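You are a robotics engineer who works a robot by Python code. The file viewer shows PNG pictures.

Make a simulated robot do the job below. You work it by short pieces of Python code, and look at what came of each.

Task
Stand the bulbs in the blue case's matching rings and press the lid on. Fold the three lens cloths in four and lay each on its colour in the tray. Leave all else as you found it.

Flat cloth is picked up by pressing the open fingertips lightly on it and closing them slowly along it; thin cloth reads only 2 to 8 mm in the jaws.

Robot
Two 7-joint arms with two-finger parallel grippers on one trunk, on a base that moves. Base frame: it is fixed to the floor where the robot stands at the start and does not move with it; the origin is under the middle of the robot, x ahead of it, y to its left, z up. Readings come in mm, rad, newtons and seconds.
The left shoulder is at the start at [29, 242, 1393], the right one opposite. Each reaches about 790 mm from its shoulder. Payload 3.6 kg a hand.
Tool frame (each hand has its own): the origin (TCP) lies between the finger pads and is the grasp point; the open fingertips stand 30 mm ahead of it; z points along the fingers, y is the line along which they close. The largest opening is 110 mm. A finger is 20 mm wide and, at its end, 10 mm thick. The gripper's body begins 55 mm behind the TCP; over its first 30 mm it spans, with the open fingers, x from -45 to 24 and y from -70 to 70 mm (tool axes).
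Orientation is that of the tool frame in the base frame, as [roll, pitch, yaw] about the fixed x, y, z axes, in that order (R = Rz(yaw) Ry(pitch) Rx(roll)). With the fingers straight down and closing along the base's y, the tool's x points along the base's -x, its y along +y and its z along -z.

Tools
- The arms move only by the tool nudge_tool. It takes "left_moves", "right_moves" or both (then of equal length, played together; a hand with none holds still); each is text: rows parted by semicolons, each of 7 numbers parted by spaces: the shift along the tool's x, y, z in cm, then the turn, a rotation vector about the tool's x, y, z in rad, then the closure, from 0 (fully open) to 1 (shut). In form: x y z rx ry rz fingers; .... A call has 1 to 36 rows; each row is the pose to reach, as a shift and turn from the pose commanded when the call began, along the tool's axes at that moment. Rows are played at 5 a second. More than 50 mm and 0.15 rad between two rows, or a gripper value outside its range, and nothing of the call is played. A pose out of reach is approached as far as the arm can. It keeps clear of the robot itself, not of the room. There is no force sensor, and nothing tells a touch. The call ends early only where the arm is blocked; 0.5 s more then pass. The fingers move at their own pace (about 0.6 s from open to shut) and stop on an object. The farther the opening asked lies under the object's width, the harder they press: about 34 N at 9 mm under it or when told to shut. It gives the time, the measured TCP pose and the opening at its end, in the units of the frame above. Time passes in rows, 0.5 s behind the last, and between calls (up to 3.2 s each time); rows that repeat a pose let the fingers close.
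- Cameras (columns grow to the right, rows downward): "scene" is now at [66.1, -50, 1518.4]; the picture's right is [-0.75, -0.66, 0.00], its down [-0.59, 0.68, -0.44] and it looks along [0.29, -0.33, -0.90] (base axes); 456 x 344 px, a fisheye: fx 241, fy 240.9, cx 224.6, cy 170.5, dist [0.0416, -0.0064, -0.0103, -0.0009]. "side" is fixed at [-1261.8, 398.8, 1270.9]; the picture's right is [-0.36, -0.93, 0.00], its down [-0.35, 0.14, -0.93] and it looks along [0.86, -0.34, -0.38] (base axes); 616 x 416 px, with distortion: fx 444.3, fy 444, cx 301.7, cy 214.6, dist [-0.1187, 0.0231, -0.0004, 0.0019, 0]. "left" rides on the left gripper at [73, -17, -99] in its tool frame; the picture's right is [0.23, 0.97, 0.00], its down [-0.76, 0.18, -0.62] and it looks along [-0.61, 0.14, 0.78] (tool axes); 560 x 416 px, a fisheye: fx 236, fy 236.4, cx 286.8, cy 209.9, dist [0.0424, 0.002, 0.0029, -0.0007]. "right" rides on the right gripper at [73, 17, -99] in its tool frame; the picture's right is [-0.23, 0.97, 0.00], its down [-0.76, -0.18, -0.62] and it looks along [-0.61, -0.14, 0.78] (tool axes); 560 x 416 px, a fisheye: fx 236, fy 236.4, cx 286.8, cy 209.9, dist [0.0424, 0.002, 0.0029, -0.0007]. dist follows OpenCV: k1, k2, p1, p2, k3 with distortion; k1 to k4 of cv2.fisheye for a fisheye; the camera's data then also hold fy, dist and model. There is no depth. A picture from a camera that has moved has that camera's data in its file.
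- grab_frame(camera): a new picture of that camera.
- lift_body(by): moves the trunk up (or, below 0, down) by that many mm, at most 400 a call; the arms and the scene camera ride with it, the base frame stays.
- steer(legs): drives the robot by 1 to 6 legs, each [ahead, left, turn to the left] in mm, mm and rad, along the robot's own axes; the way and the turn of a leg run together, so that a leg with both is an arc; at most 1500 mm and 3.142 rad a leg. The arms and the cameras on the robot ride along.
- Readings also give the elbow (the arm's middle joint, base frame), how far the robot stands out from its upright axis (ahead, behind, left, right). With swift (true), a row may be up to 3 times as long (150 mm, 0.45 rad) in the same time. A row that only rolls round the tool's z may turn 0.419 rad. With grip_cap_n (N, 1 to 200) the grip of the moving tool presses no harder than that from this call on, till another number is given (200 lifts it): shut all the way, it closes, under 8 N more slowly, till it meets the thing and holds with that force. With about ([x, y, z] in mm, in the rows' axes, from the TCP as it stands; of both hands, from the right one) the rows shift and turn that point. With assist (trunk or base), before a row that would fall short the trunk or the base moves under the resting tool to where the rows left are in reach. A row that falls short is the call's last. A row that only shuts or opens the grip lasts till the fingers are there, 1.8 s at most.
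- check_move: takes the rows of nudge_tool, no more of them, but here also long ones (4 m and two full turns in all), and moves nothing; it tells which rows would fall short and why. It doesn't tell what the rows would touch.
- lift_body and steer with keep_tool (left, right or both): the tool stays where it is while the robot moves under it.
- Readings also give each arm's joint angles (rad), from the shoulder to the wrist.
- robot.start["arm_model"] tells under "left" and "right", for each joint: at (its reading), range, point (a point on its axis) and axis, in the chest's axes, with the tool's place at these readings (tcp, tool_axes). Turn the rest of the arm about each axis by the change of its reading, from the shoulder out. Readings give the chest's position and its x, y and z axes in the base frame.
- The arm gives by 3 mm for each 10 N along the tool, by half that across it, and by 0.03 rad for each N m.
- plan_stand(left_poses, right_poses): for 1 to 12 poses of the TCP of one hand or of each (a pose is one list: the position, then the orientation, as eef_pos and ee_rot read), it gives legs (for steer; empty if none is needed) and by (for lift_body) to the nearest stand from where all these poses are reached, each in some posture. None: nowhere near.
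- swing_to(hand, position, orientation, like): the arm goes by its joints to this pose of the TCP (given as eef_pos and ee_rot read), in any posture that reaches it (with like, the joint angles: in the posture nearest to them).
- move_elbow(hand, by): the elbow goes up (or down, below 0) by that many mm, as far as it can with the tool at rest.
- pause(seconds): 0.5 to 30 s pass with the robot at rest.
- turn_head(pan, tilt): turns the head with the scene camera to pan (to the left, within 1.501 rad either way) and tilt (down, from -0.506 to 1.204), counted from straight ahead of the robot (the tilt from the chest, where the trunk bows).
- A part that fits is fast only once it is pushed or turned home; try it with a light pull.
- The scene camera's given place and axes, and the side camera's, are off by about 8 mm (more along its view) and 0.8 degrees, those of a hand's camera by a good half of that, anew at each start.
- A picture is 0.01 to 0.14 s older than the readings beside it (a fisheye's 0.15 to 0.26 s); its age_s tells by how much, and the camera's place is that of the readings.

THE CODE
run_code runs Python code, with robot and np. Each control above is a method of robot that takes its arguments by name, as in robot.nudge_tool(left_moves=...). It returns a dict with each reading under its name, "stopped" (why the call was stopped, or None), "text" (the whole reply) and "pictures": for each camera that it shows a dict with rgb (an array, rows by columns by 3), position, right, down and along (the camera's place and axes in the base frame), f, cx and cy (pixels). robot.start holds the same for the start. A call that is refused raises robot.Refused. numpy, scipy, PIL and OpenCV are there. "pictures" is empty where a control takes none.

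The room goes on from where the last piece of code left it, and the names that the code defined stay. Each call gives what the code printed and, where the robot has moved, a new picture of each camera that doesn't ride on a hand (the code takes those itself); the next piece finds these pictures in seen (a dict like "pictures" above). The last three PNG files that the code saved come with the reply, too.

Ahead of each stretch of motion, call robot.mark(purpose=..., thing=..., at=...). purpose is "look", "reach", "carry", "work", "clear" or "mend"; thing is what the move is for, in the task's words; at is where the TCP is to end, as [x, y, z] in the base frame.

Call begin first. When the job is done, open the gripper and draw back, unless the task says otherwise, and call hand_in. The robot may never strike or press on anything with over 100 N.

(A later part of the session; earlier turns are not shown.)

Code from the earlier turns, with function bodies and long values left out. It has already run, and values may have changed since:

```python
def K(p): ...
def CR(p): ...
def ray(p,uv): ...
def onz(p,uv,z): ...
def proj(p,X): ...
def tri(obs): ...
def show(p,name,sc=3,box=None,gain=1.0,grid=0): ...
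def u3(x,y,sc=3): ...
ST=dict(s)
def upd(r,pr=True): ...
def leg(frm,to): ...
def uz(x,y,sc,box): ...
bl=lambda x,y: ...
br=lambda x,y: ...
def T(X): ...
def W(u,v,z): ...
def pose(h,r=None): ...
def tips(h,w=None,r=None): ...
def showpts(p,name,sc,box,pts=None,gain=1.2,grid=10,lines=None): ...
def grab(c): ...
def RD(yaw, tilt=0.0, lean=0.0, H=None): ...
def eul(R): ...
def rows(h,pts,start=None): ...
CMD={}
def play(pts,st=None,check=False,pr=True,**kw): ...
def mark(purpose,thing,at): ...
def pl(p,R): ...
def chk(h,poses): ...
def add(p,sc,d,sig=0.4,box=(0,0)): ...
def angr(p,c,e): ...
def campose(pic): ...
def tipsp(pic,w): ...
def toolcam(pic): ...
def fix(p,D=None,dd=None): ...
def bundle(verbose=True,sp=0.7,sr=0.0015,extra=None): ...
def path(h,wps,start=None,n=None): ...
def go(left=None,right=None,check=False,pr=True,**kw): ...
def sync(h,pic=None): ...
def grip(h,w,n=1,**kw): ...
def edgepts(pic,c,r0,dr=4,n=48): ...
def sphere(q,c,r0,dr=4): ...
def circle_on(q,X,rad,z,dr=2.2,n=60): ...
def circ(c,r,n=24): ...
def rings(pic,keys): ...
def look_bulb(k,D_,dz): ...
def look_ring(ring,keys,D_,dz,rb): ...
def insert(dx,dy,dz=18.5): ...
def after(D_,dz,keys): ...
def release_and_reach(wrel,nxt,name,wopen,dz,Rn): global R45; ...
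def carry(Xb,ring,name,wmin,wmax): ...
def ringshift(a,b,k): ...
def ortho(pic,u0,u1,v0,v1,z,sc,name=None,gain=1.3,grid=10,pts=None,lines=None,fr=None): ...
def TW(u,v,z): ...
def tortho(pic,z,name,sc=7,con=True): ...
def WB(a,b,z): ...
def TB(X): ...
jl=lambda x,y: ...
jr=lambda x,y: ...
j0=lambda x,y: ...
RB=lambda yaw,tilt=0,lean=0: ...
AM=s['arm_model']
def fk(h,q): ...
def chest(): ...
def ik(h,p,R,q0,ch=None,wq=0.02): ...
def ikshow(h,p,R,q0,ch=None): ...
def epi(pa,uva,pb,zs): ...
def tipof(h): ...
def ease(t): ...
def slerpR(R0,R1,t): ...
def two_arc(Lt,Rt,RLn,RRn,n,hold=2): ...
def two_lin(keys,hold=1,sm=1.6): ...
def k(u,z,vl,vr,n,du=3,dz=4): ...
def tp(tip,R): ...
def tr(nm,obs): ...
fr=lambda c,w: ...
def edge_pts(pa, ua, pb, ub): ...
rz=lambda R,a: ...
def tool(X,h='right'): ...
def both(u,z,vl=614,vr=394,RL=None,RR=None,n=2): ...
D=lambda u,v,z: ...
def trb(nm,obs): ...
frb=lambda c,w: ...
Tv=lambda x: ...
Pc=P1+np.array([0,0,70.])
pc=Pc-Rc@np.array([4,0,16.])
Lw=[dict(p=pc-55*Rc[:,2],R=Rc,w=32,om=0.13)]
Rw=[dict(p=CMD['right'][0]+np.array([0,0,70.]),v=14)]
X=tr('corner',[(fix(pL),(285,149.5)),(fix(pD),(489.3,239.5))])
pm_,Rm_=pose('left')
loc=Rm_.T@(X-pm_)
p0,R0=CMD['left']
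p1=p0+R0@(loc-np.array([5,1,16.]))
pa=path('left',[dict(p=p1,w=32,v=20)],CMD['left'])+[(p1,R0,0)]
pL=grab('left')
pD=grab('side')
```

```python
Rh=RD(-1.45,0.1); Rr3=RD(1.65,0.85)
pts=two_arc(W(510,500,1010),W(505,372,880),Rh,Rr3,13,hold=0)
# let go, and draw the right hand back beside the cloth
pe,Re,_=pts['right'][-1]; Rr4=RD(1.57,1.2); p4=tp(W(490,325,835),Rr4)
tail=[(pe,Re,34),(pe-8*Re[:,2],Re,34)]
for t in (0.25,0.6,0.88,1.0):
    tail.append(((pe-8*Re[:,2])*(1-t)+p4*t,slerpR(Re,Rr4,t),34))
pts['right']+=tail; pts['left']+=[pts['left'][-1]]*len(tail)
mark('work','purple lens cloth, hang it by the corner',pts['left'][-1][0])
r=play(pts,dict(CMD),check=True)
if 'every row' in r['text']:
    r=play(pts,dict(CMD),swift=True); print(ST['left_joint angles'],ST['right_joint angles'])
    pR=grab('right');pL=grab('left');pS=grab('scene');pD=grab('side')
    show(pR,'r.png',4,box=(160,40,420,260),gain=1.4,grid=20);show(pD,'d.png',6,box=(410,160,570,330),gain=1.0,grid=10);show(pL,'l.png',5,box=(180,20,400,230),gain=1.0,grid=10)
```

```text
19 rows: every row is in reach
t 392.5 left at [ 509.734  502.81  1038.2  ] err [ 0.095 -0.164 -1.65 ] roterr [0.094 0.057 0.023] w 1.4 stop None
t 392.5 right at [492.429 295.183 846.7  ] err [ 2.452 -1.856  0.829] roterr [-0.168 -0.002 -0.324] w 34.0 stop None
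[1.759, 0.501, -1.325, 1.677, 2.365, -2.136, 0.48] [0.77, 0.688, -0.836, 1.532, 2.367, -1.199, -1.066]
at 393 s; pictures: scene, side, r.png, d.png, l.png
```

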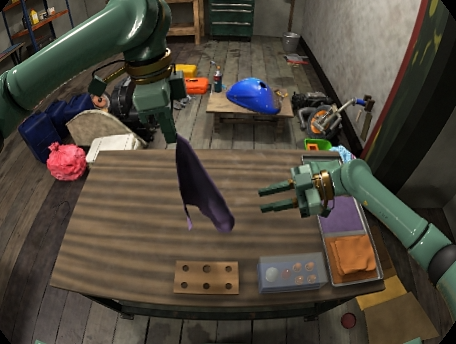

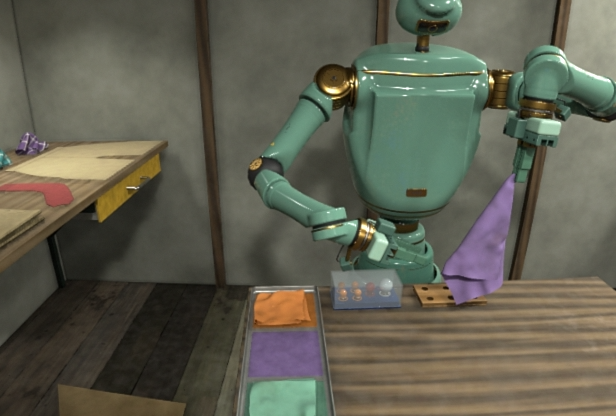

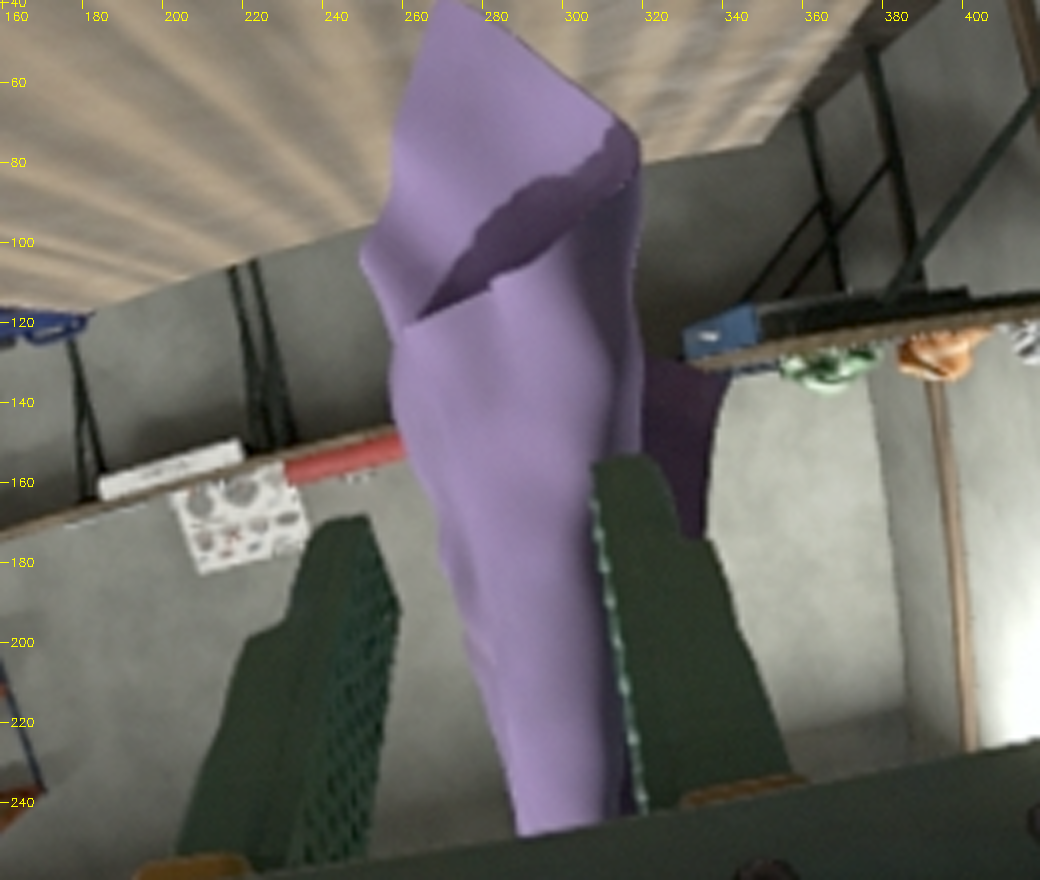

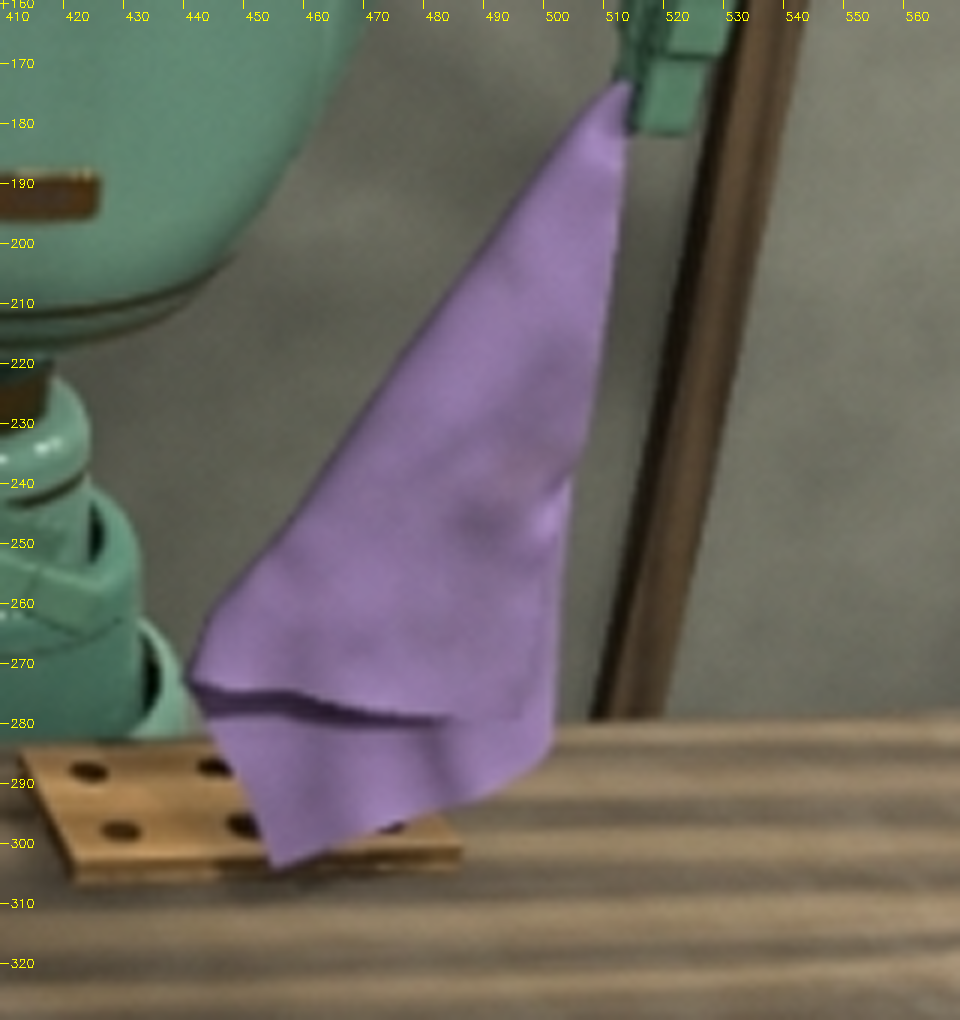

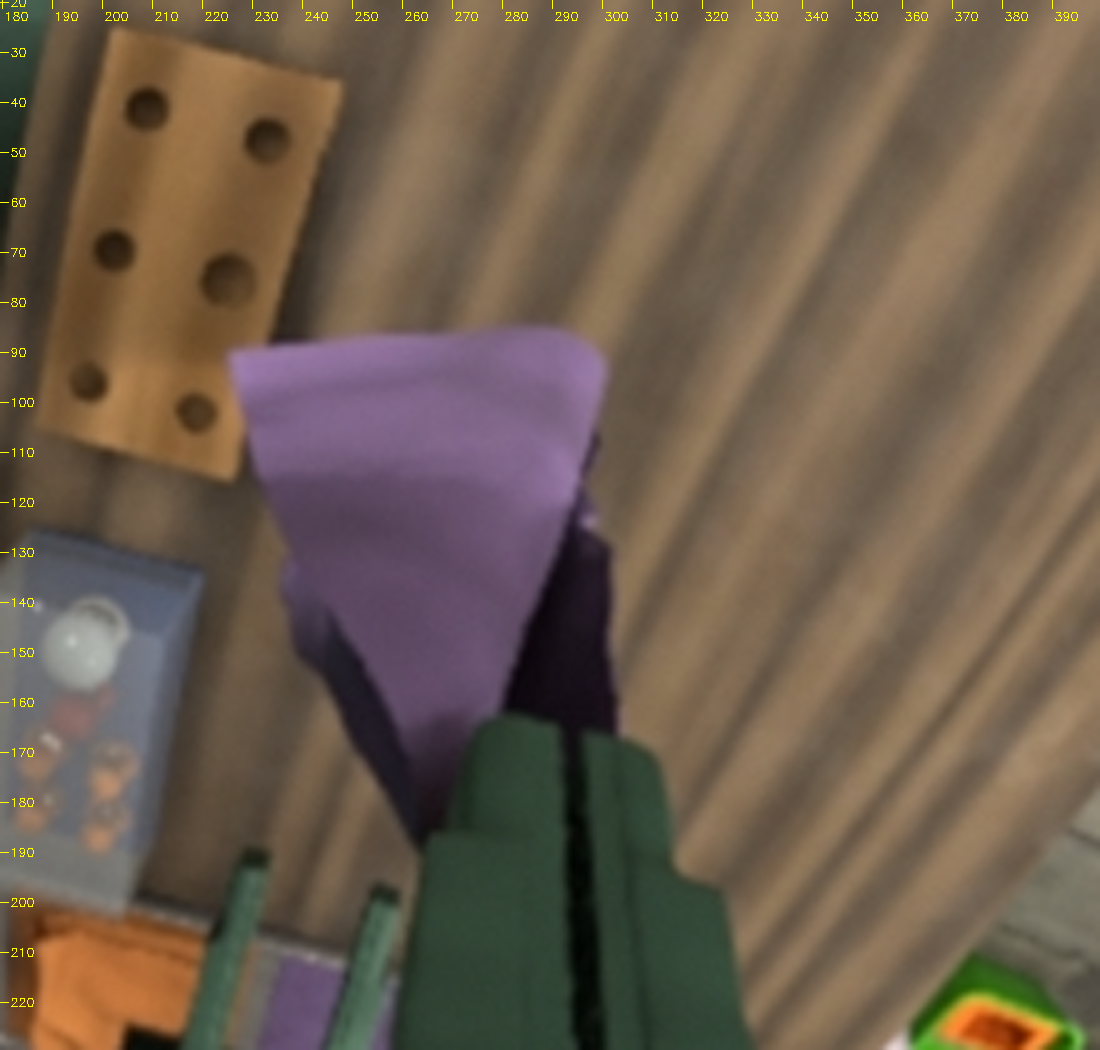

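```python
pR=grab('right');pL=grab('left');pS=grab('scene');pD=grab('side')
show(pR,'r.png',4,box=(160,30,420,260),gain=1.3,grid=20);show(pD,'d.png',6,box=(410,160,570,330),gain=1.0,grid=10);show(pL,'l.png',5,box=(180,20,400,230),gain=1.2,grid=10)
```

```text
at 396 s; pictures: r.png, d.png, l.png
```

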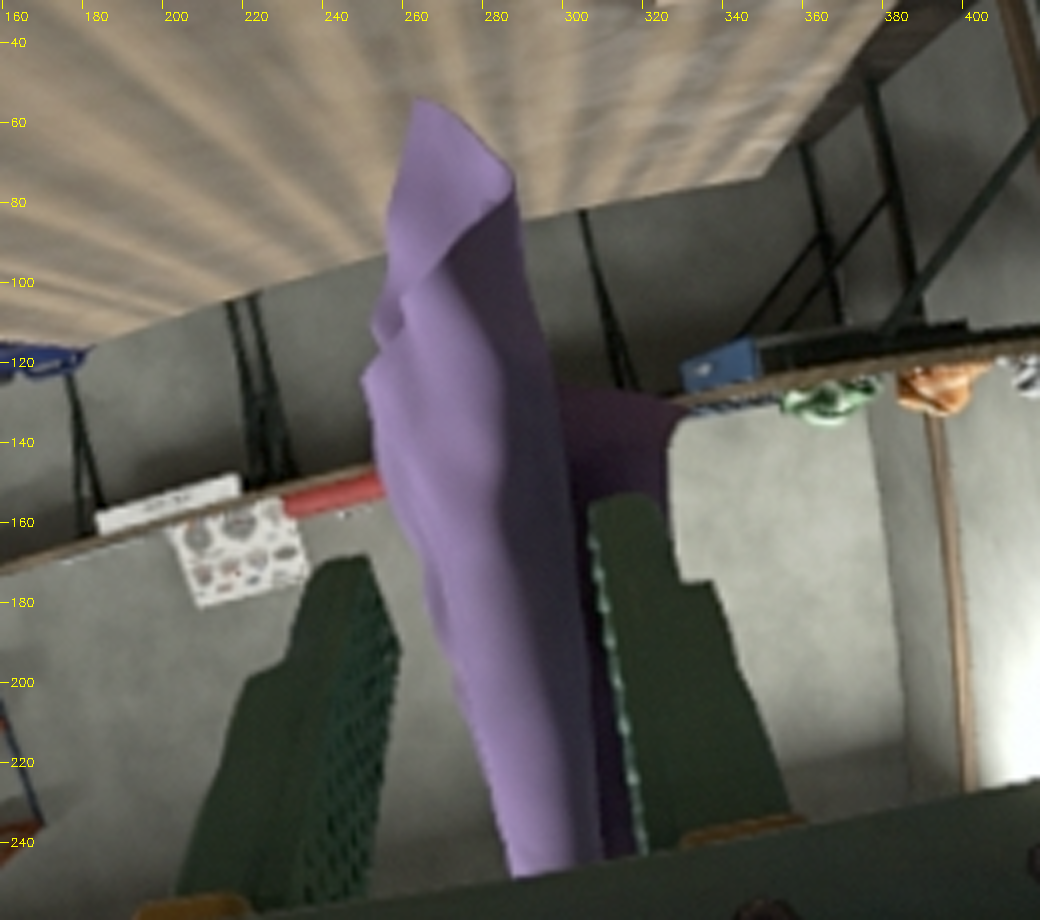

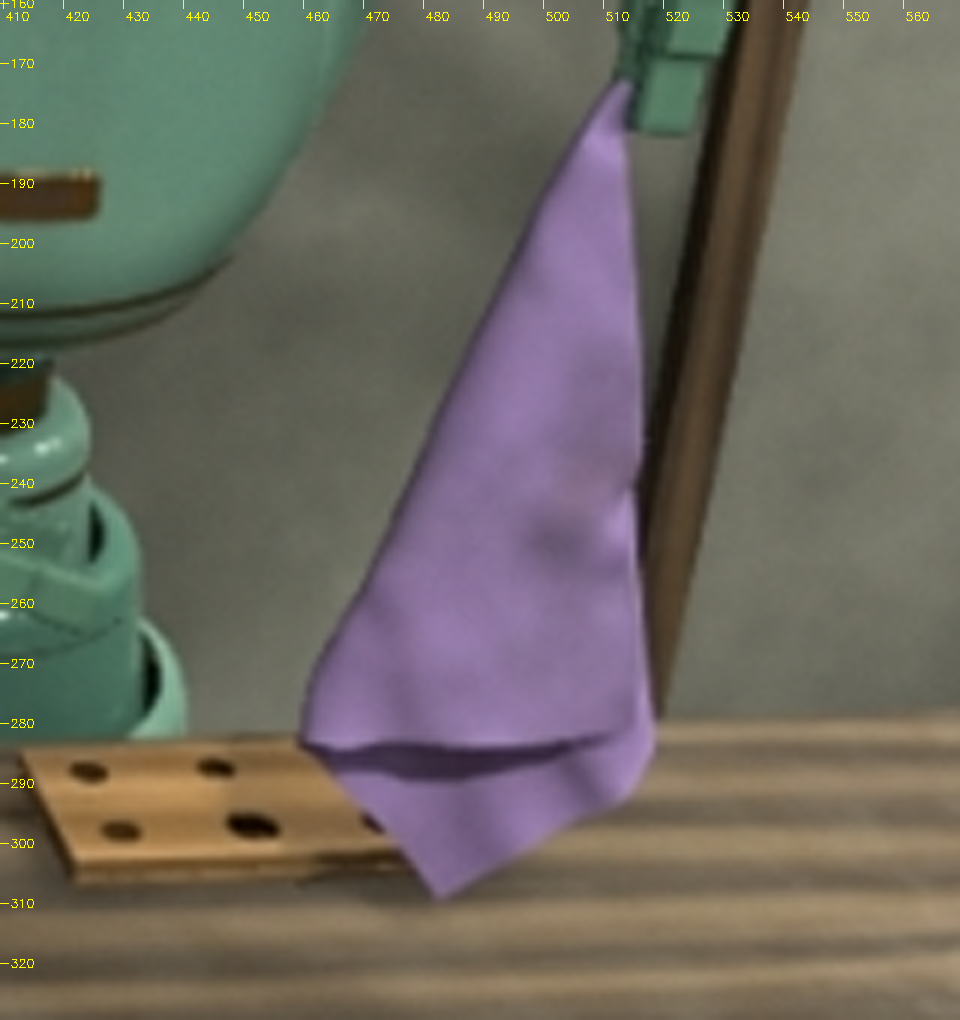

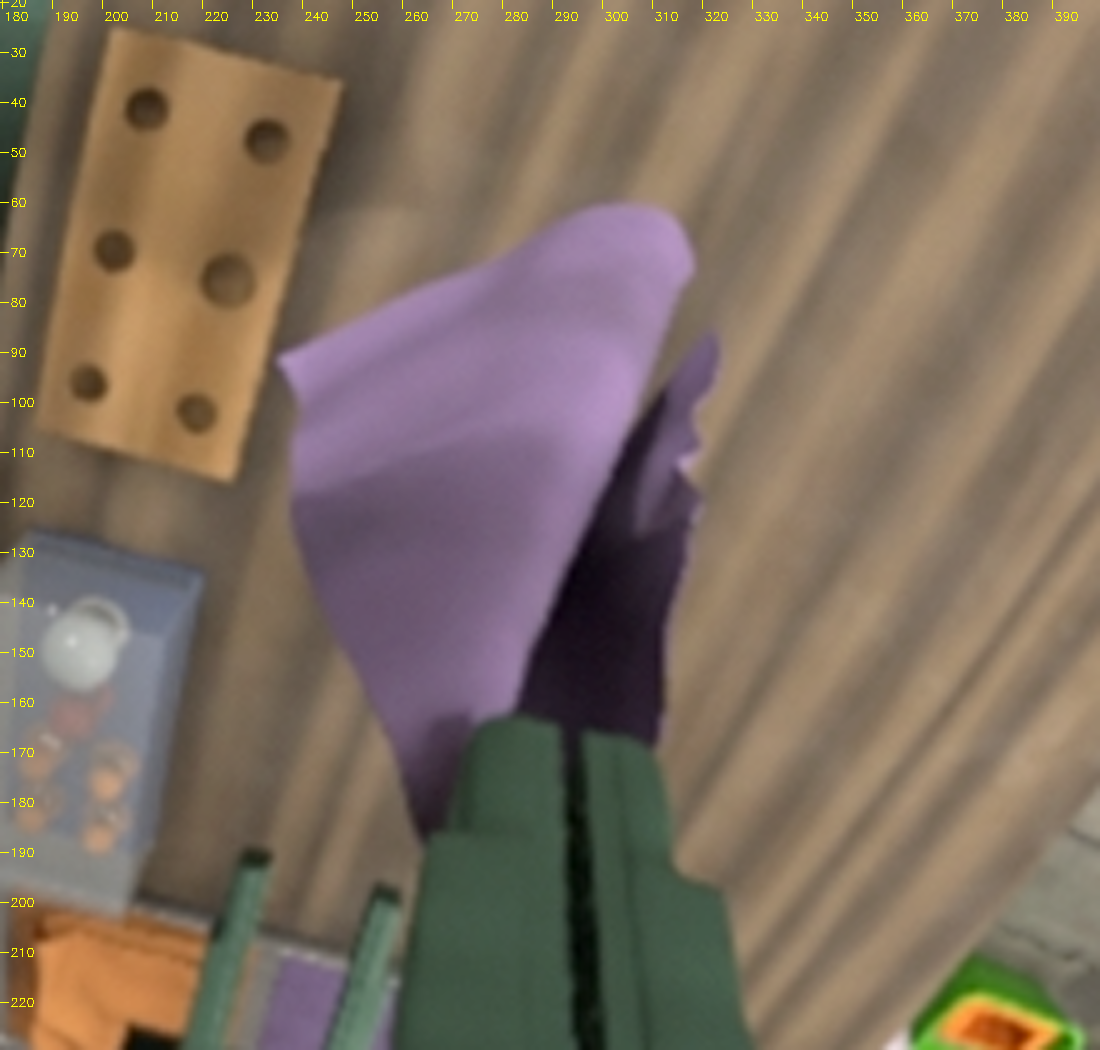

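```python
pR=grab('right'); pL=grab('left'); pS=grab('scene'); pD=grab('side')
show(pR,'a.png',2); show(pL,'b.png',2); show(pD,'c.png',2)
```

```text
at 399 s; pictures: a.png, b.png, c.png
```

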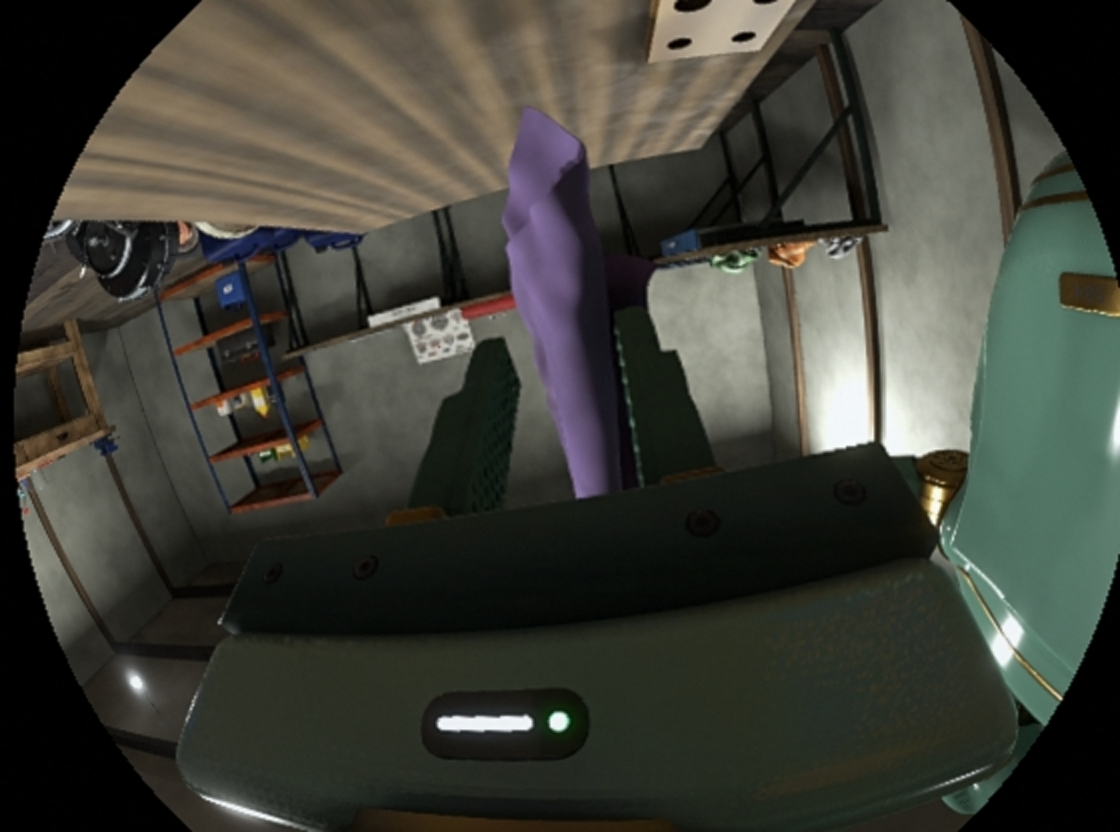

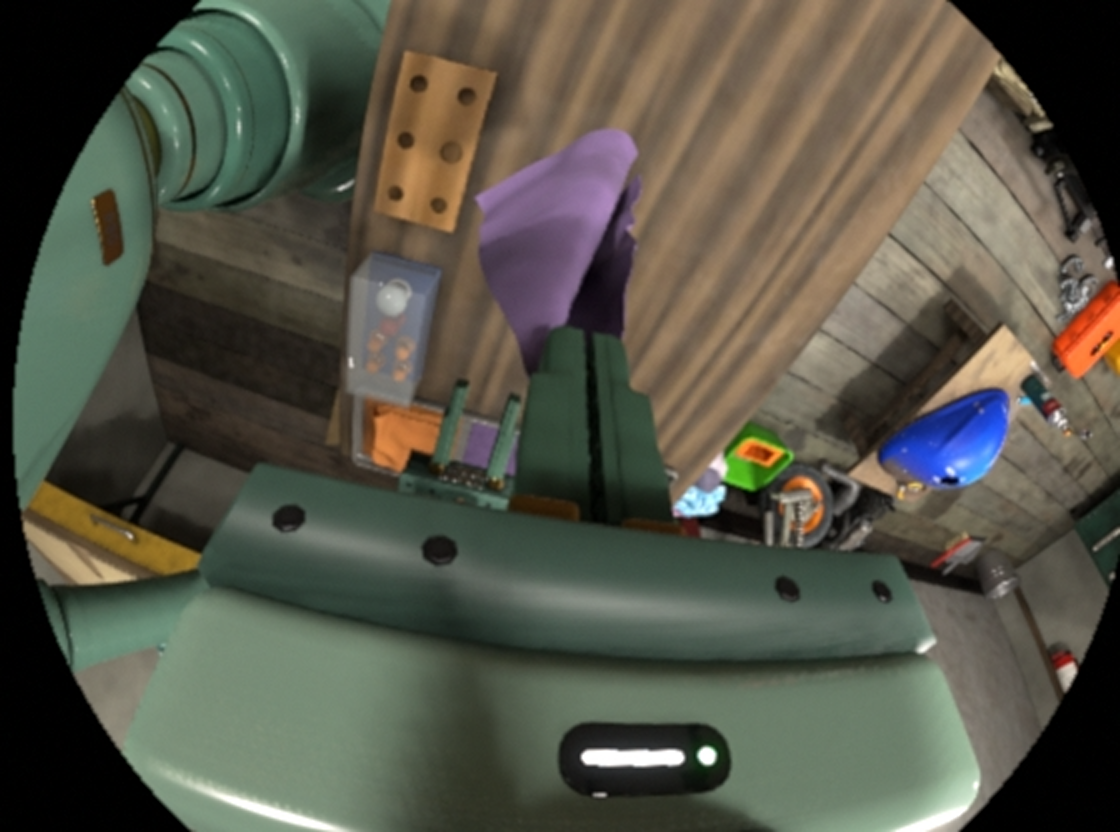

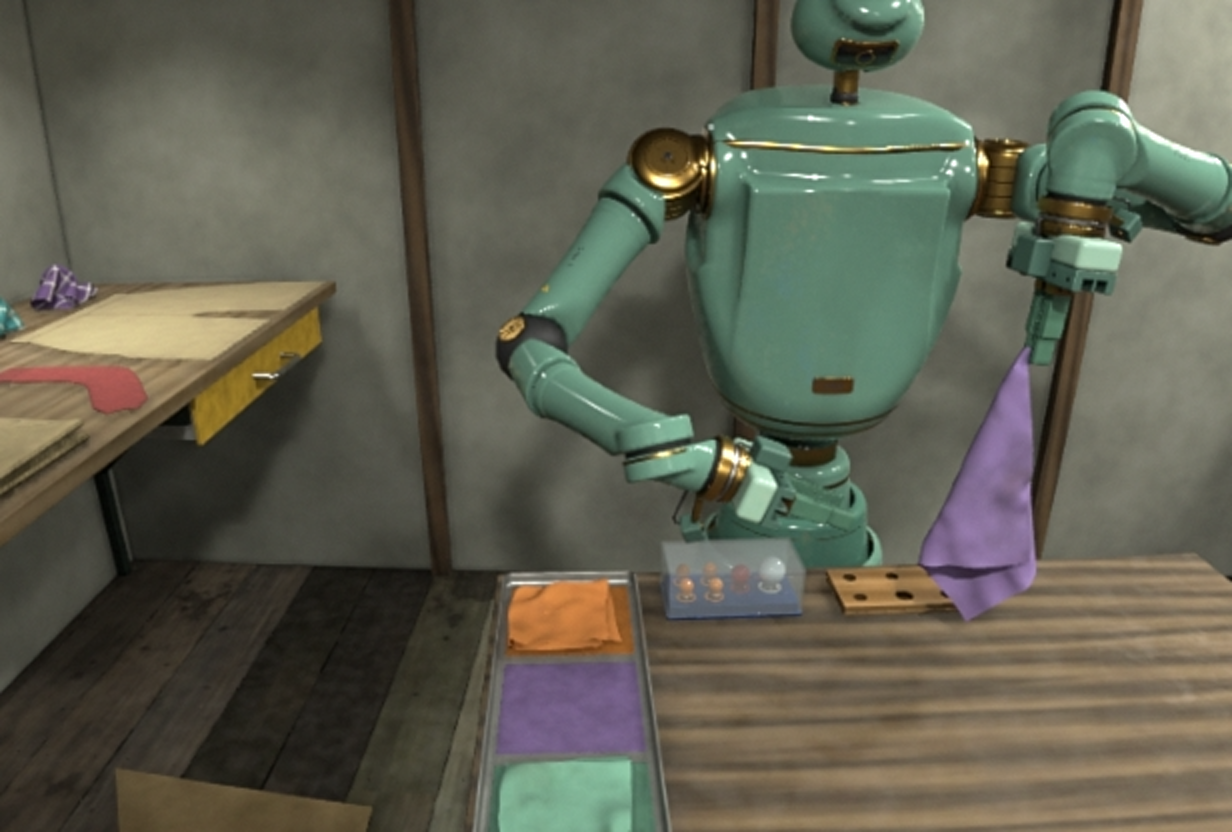

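```python
pR=grab('right'); pL=grab('left'); pS=grab('scene'); pD=grab('side')
show(pR,'a.png',6,(230,40,370,200),1.6,10); show(pL,'b.png',6,(215,50,345,200),1.3,10); show(pS,'c.png',3,None,1.2,20)
```

```text
at 402 s; pictures: a.png, b.png, c.png
```

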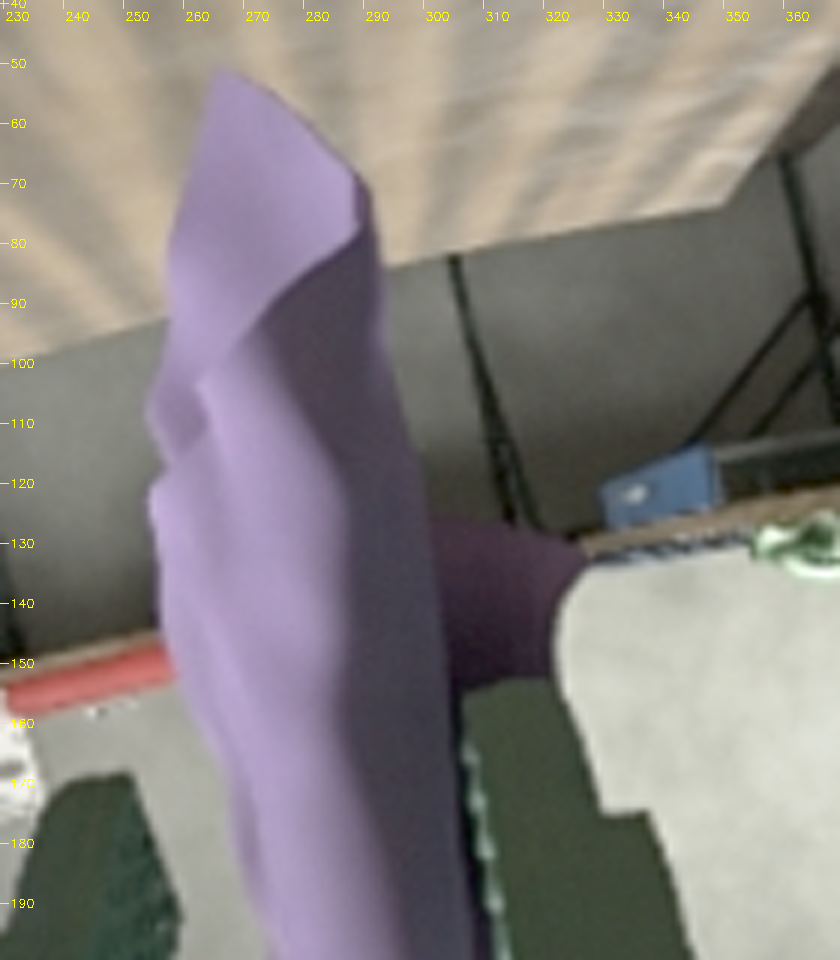

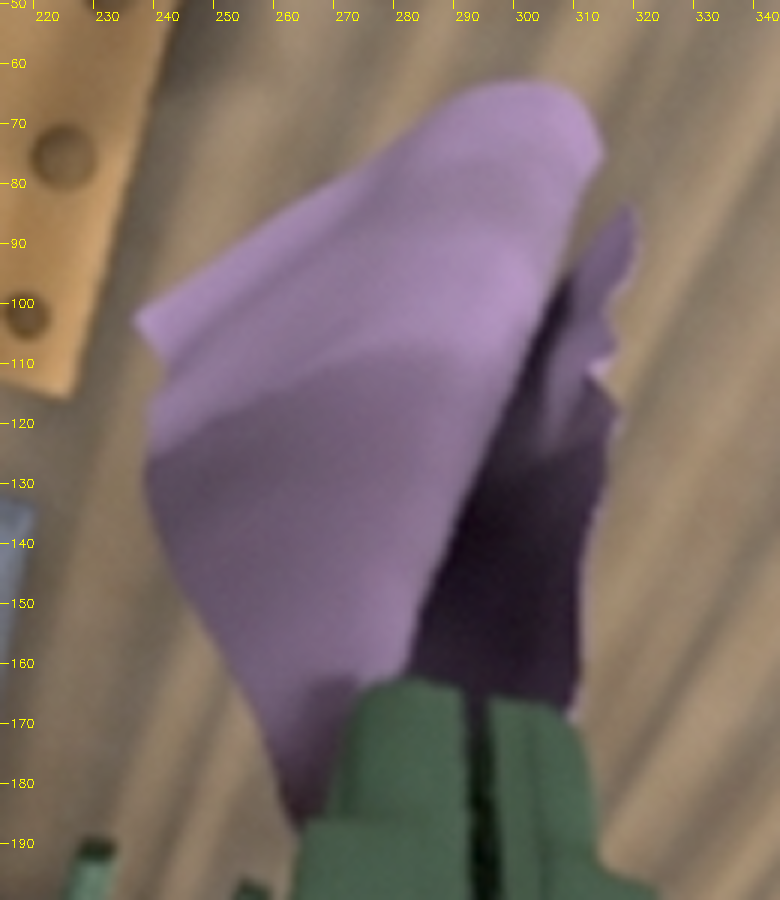

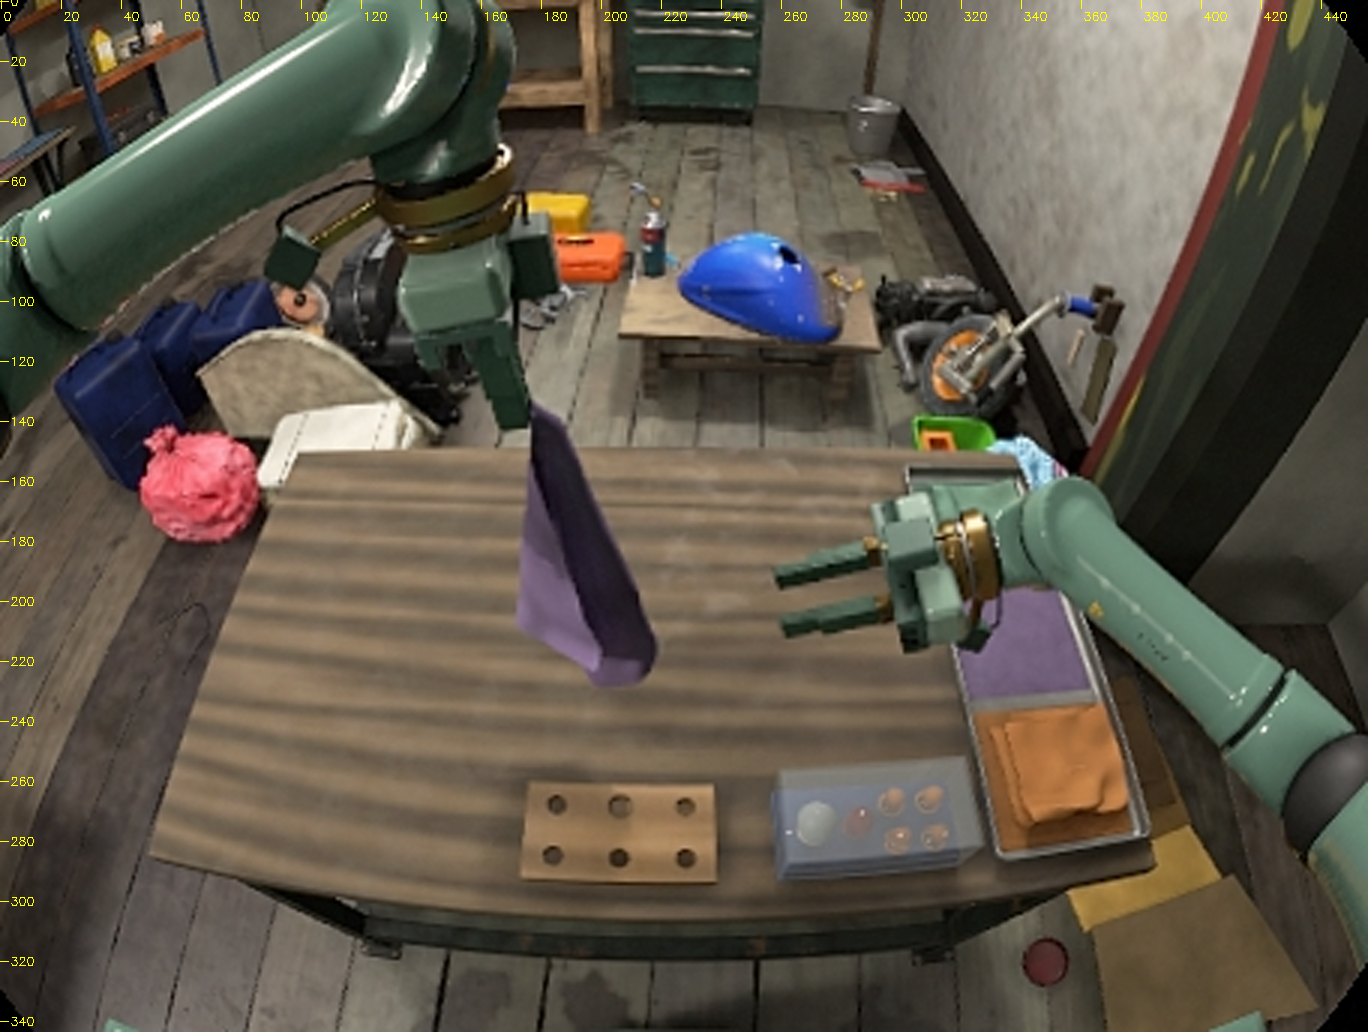

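```python
show(pS,'c.png',9,(160,125,230,235),1.5,10)
C=tr('corner',[(fix(pR),(328,132)),(fix(pL),(236.5,102.5))])
C2=tr('corner3',[(fix(pR),(328,132)),(fix(pL),(236.5,102.5)),(fix(pS),(198.5,222.5))])
print(proj(fix(pS),[C]),proj(fix(pD),[C]))
print(T(tipof('left')),T(tipof('right')), np.linalg.norm(C-tipof('left')))
```

```text
corner [444.306 462.626 813.457] [2. 2.]
corner3 [445.212 461.081 813.764] [1.4 3.2 2.3]
[[197.181 223.722]] [[473.591 251.278]]
[ 510.  500. 1010.] [490. 325. 835.] 210.57456179054648
at 402 s; pictures: c.png
```

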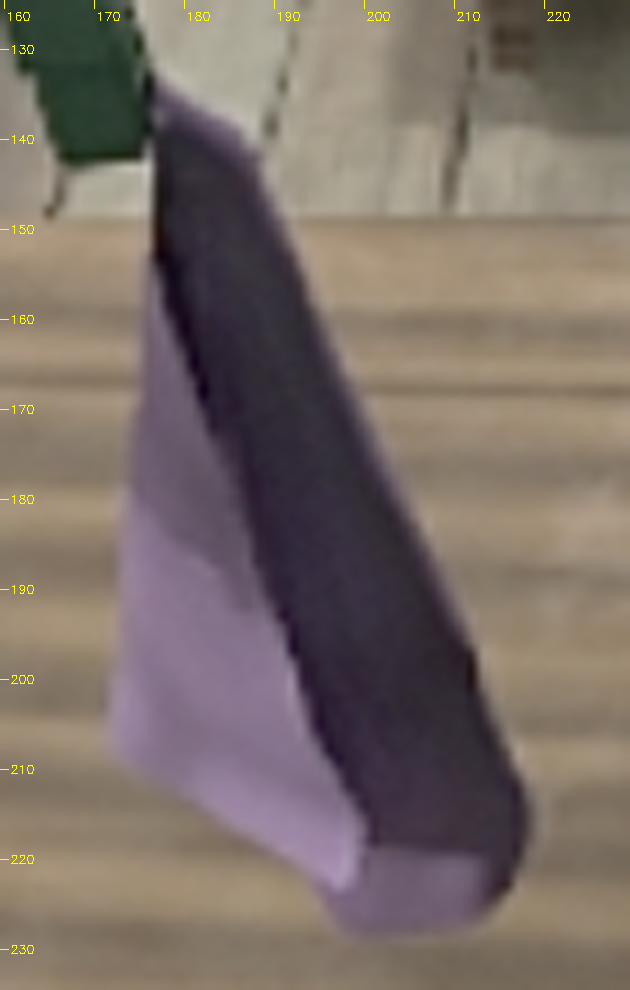

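```python
pR=grab('right'); pL=grab('left'); pS=grab('scene'); pD=grab('side')
show(pD,'a.png',7,(445,150,545,320),1.3,10)
print('bottom edge')
be=edge_pts(fix(pL),[(236.5,102.5),(245,96),(255,89),(265,82.5),(275,77)],fix(pS),[(198,223.5),(190,219),(182,214),(174,209),(171,205)])
print('edge B')
eb=edge_pts(fix(pR),[(328,132),(324,137),(322,144),(322,151)],fix(pL),[(236.5,102.5),(241.5,110),(239,118),(238.5,128),(241,140),(250,157)])
for j in robot.start['arm_model']['left']['joints'] if 'joints' in robot.start['arm_model']['left'] else []: print(j['range'])
print({k:v for k,v in ST.items() if 'joint' in k or 'elbow' in k})
```

```text
bottom edge
[443.449 465.886 822.929] 0.0
[451.736 476.924 819.699] 0.1
[461.467 489.297 816.547] 0.0
[471.12  500.773 812.384] 0.0
[481.102 510.287 804.552] 0.0
edge B
[446.782 458.002 813.128] 0.0
[454.834 426.991 817.443] 0.0
[458.565 423.313 824.137] 0.0
[459.742 425.881 831.529] 0.0
{'left_joint angles': [1.759, 0.501, -1.325, 1.677, 2.365, -2.136, 0.48], 'left_elbow': [-600.8, -610.1, 1156.6], 'right_joint angles': [0.77, 0.688, -0.836, 1.532, 2.367, -1.199, -1.066], 'right_elbow': [-220.9, 94.8, 945.0], "left joints allow a turn about the tool's z of": [4.014, -3.316], "right joints allow a turn about the tool's z of": [4.363, -2.269]}
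at 402 s; pictures: a.png
```

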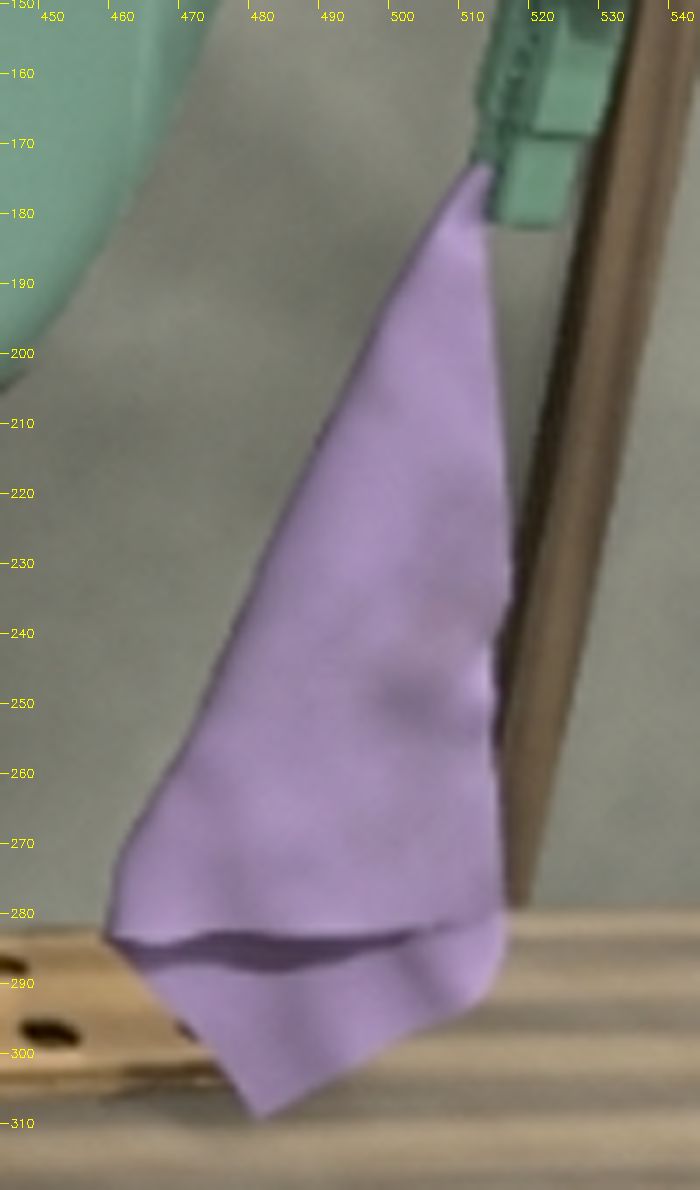

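```python
eb=edge_pts(fix(pL),[(241.5,110),(239,118),(238.5,128),(241,140),(250,157)],fix(pS),[(198,223.5),(200,217),(194,207),(188,188),(177,154)])
tr('ridge1',[(fix(pR),(270,96)),(fix(pD),(460,283))])
tr('diag',[(fix(pR),(266,51)),(fix(pD),(482,309))])
Rg=RD(0.9,1.2)
C=W(444.5,462.5,815)
tipg=C-Rg@np.array([5,0,16])+30*Rg[:,2]
print('tipg',T(tipg))
wps=[dict(p=tp(tipg-95*Rg[:,2],Rg),R=Rg,w=42,v=30,om=0.11),dict(p=tp(tipg-42*Rg[:,2],Rg),v=22)]
go(right=wps,check=True)
print(AM['left']['range'])
q=ST['left_joint angles']
for (u,v,z,yaw,tl) in [(520,530,990,-0.5,0),(540,570,960,0.5,-0.2),(570,612,925,1.57,-0.7),(604,614,876,1.57,-0.7),(492,614,768,1.57,-0.7),(412,614,708,1.57,-0.7),(486,614,741,1.57,-0.7),(575,614,657,1.57,-0.7)]:
    R=RD(yaw,tl); q=ikshow('left',tp(W(u,v,z),R),R,q)
```

```text
[452.414 457.137 821.719] 0.1
[456.338 465.664 868.719] 0.0
[461.499 469.715 902.204] 0.1
[469.112 474.749 934.343] 0.2
[481.457 482.311 970.247] 0.0
ridge1 [500.188 415.541 764.651] [0.7 0.7]
diag [499.543 480.214 691.323] [0.9 0.9]
tipg [453.737 474.141 814.587]
11 rows: every row is in reach
[[-1.15192, 2.96706], [-0.40143, 2.56563], [-2.56563, 2.56563], [0.03491, 2.51327], [-2.86234, 2.86234], [-2.86234, 2.86234], [-3.00197, 3.00197]]
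left [ 520.  530. 1020.] [ 1.9   0.53 -1.58  1.64  2.36 -2.    1.28] 0.0 0.0 elbow [ 370.  777. 1189.]
left [545.23  572.857 989.402] [ 1.94  0.56 -1.78  1.41  2.53 -1.87  1.92] 0.0 0.0 elbow [ 365.  786. 1193.]
left [570.015 631.327 947.945] [ 1.76  0.89 -1.76  1.4   2.65 -1.3   2.22] 0.0 0.0 elbow [ 309.  869. 1144.]
left [604.015 633.327 898.945] [ 1.64  0.75 -1.74  1.13  2.69 -1.33  2.08] 0.0 0.0 elbow [ 335.  837. 1115.]
left [492.015 633.327 790.945] [ 1.43  0.97 -1.81  1.55  2.43 -0.91  1.96] 0.0 0.0 elbow [ 277.  887. 1079.]
left [412.015 633.327 730.945] [ 1.28  1.06 -1.87  1.72  2.26 -0.66  1.86] 0.0 0.0 elbow [ 244.  904. 1059.]
left [486.015 633.327 763.945] [ 1.37  0.95 -1.8   1.51  2.43 -0.86  1.89] 0.0 0.0 elbow [ 278.  883. 1065.]
left [575.015 633.327 679.945] [ 1.17  0.45 -1.6   0.53  2.71 -1.25  1.58] 0.0 0.0 elbow [335. 753. 986.]
at 402 s; pictures: scene, side
```

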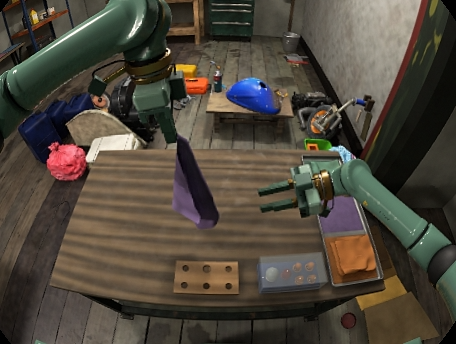

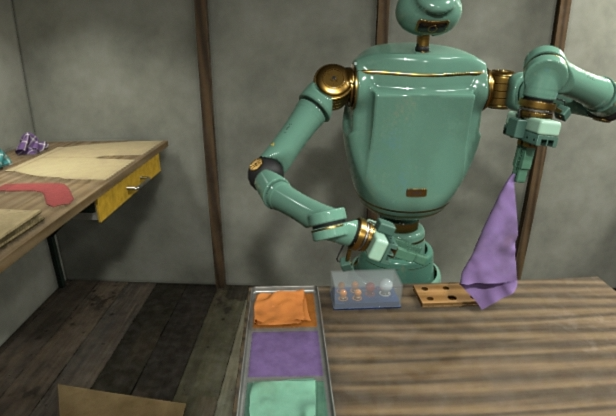

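```python
mark('reach','purple lens cloth, free corner',tp(tipg,Rg))
wps=[dict(p=tp(tipg-72*Rg[:,2],Rg),R=Rg,w=42,v=30,om=0.11),dict(p=tp(tipg-42*Rg[:,2],Rg),v=22)]
r=go(right=wps)
pR=grab('right'); pL=grab('left'); pS=grab('scene'); pD=grab('side')
show(pR,'a.png',4,(190,40,390,260),1.5,10); show(pL,'b.png',6,(190,50,345,200),1.3,10); show(pS,'c.png',7,(150,125,270,265),1.5,10)
```

```text
t 404.3 right at [411.777 422.013 840.3  ] err [-0.246  0.439 -0.377] roterr [-0.318 -0.115 -0.136] w 42.0 stop None
at 404 s; pictures: scene, side, a.png, b.png, c.png
```

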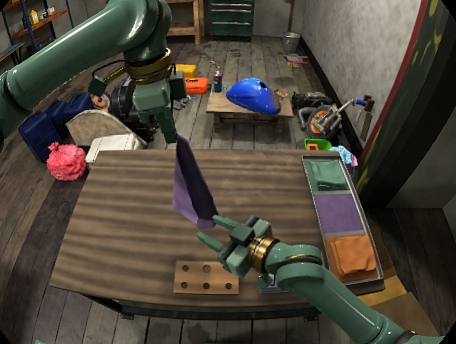

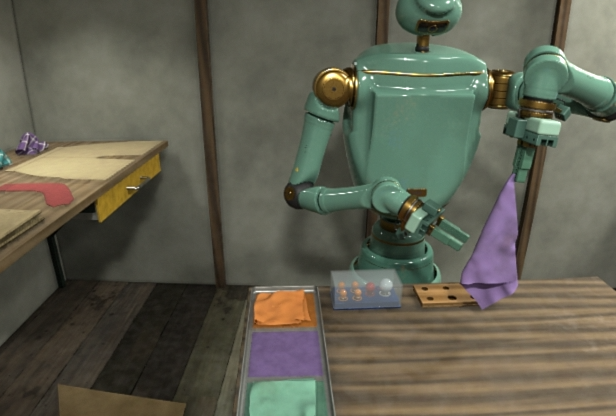

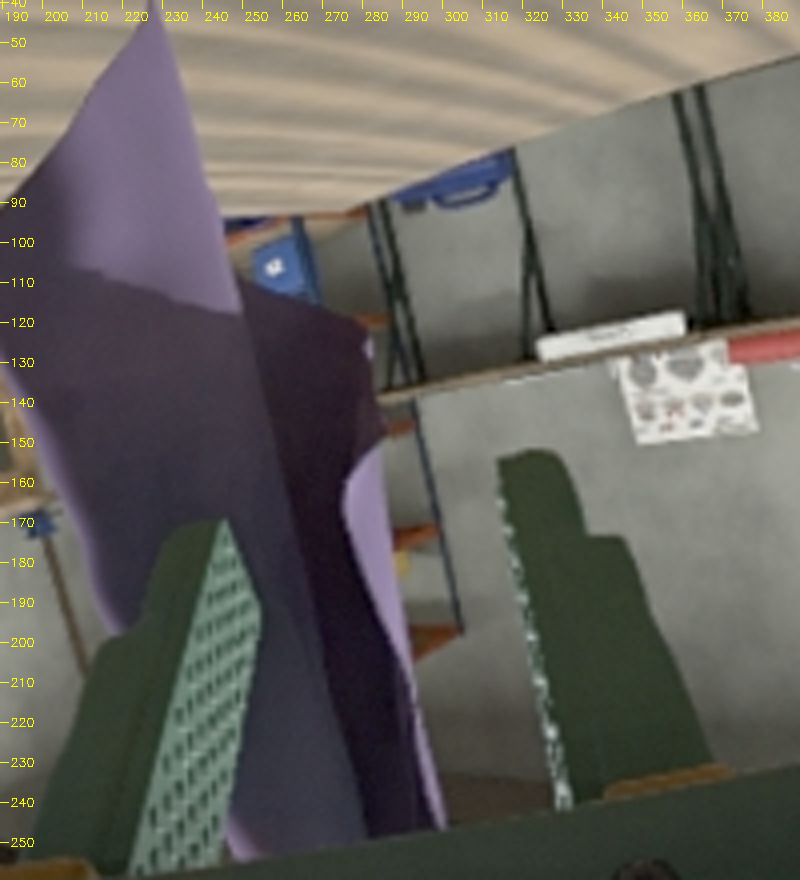

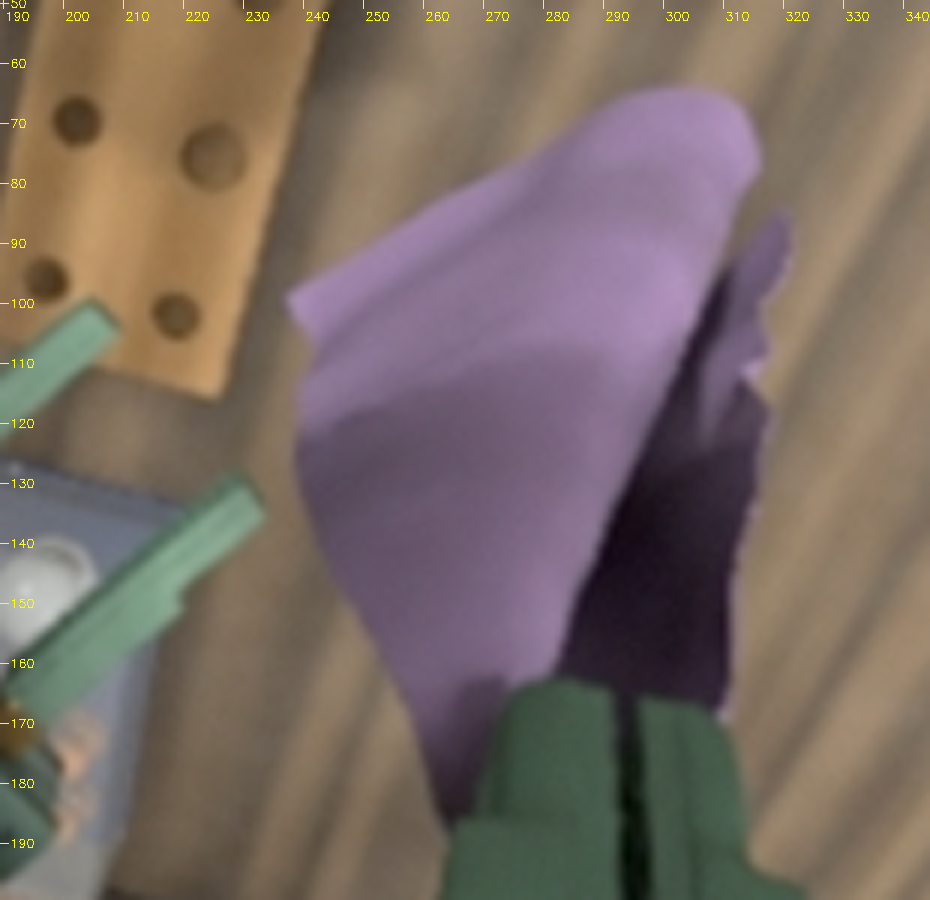

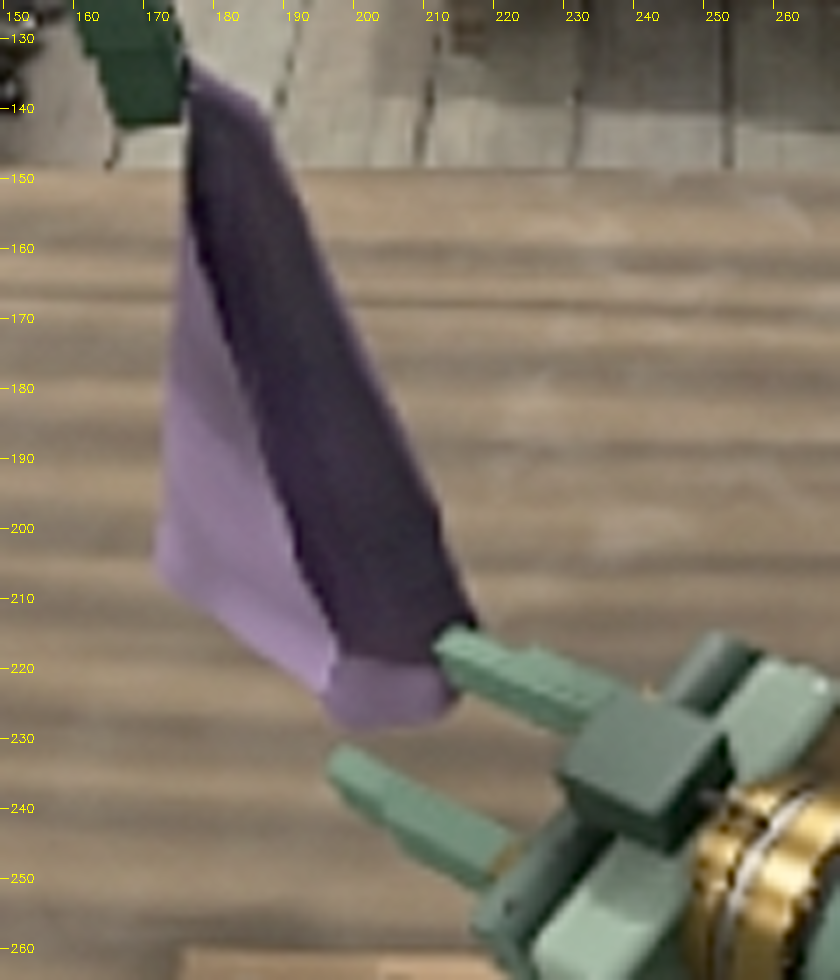

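```python
C=tr('corner',[(fix(pR),(285,149)),(fix(pL),(237,99))]); print(tool(C))
C3=tr('corner3',[(fix(pR),(285,149)),(fix(pL),(237,99)),(fix(pS),(196,222.5))]); print(tool(C3))
p,R=CMD['right']
tips=[p+R@np.array([x,y,30]) for x in(-10,10) for y in (-26,26)]
print('L',proj(fix(pL),tips)); print('S',proj(fix(pS),tips)); print('R',proj(fix(pR),[p+R@np.array([10,y,30]) for y in (-21,21)]))
e2=edge_pts(fix(pR),[(278,158),(275.5,168),(282,190)],fix(pL),[(237,99),(241.5,106),(239,118),(238.5,128),(241,140),(250,157)])
for X in e2: print(tool(X))
```

```text
corner [442.463 467.668 815.594] [0.8 0.8]
[ 3.4  4.8 60.4]
corner3 [443.505 466.903 816.216] [0.7 2.2 2.8]
[ 2.8  3.5 60.2]
L [[234.059 132.307]
 [209.571 102.346]
 [232.881 129.303]
 [209.784 100.972]]
S [[211.15  214.98 ]
 [195.388 231.592]
 [214.008 220.94 ]
 [198.76  237.359]]
R [[244.255 168.102]
 [309.74  153.822]]
[449.216 464.097 821.264] 0.0
[451.792 461.661 828.253] 0.0
[453.743 464.912 846.765] 0.0
[-2.4 -2.7 59.6]
[-8.8 -6.2 56.8]
[-27.4  -5.7  53.6]
at 404 s; pictures: none, as the robot has not moved
```

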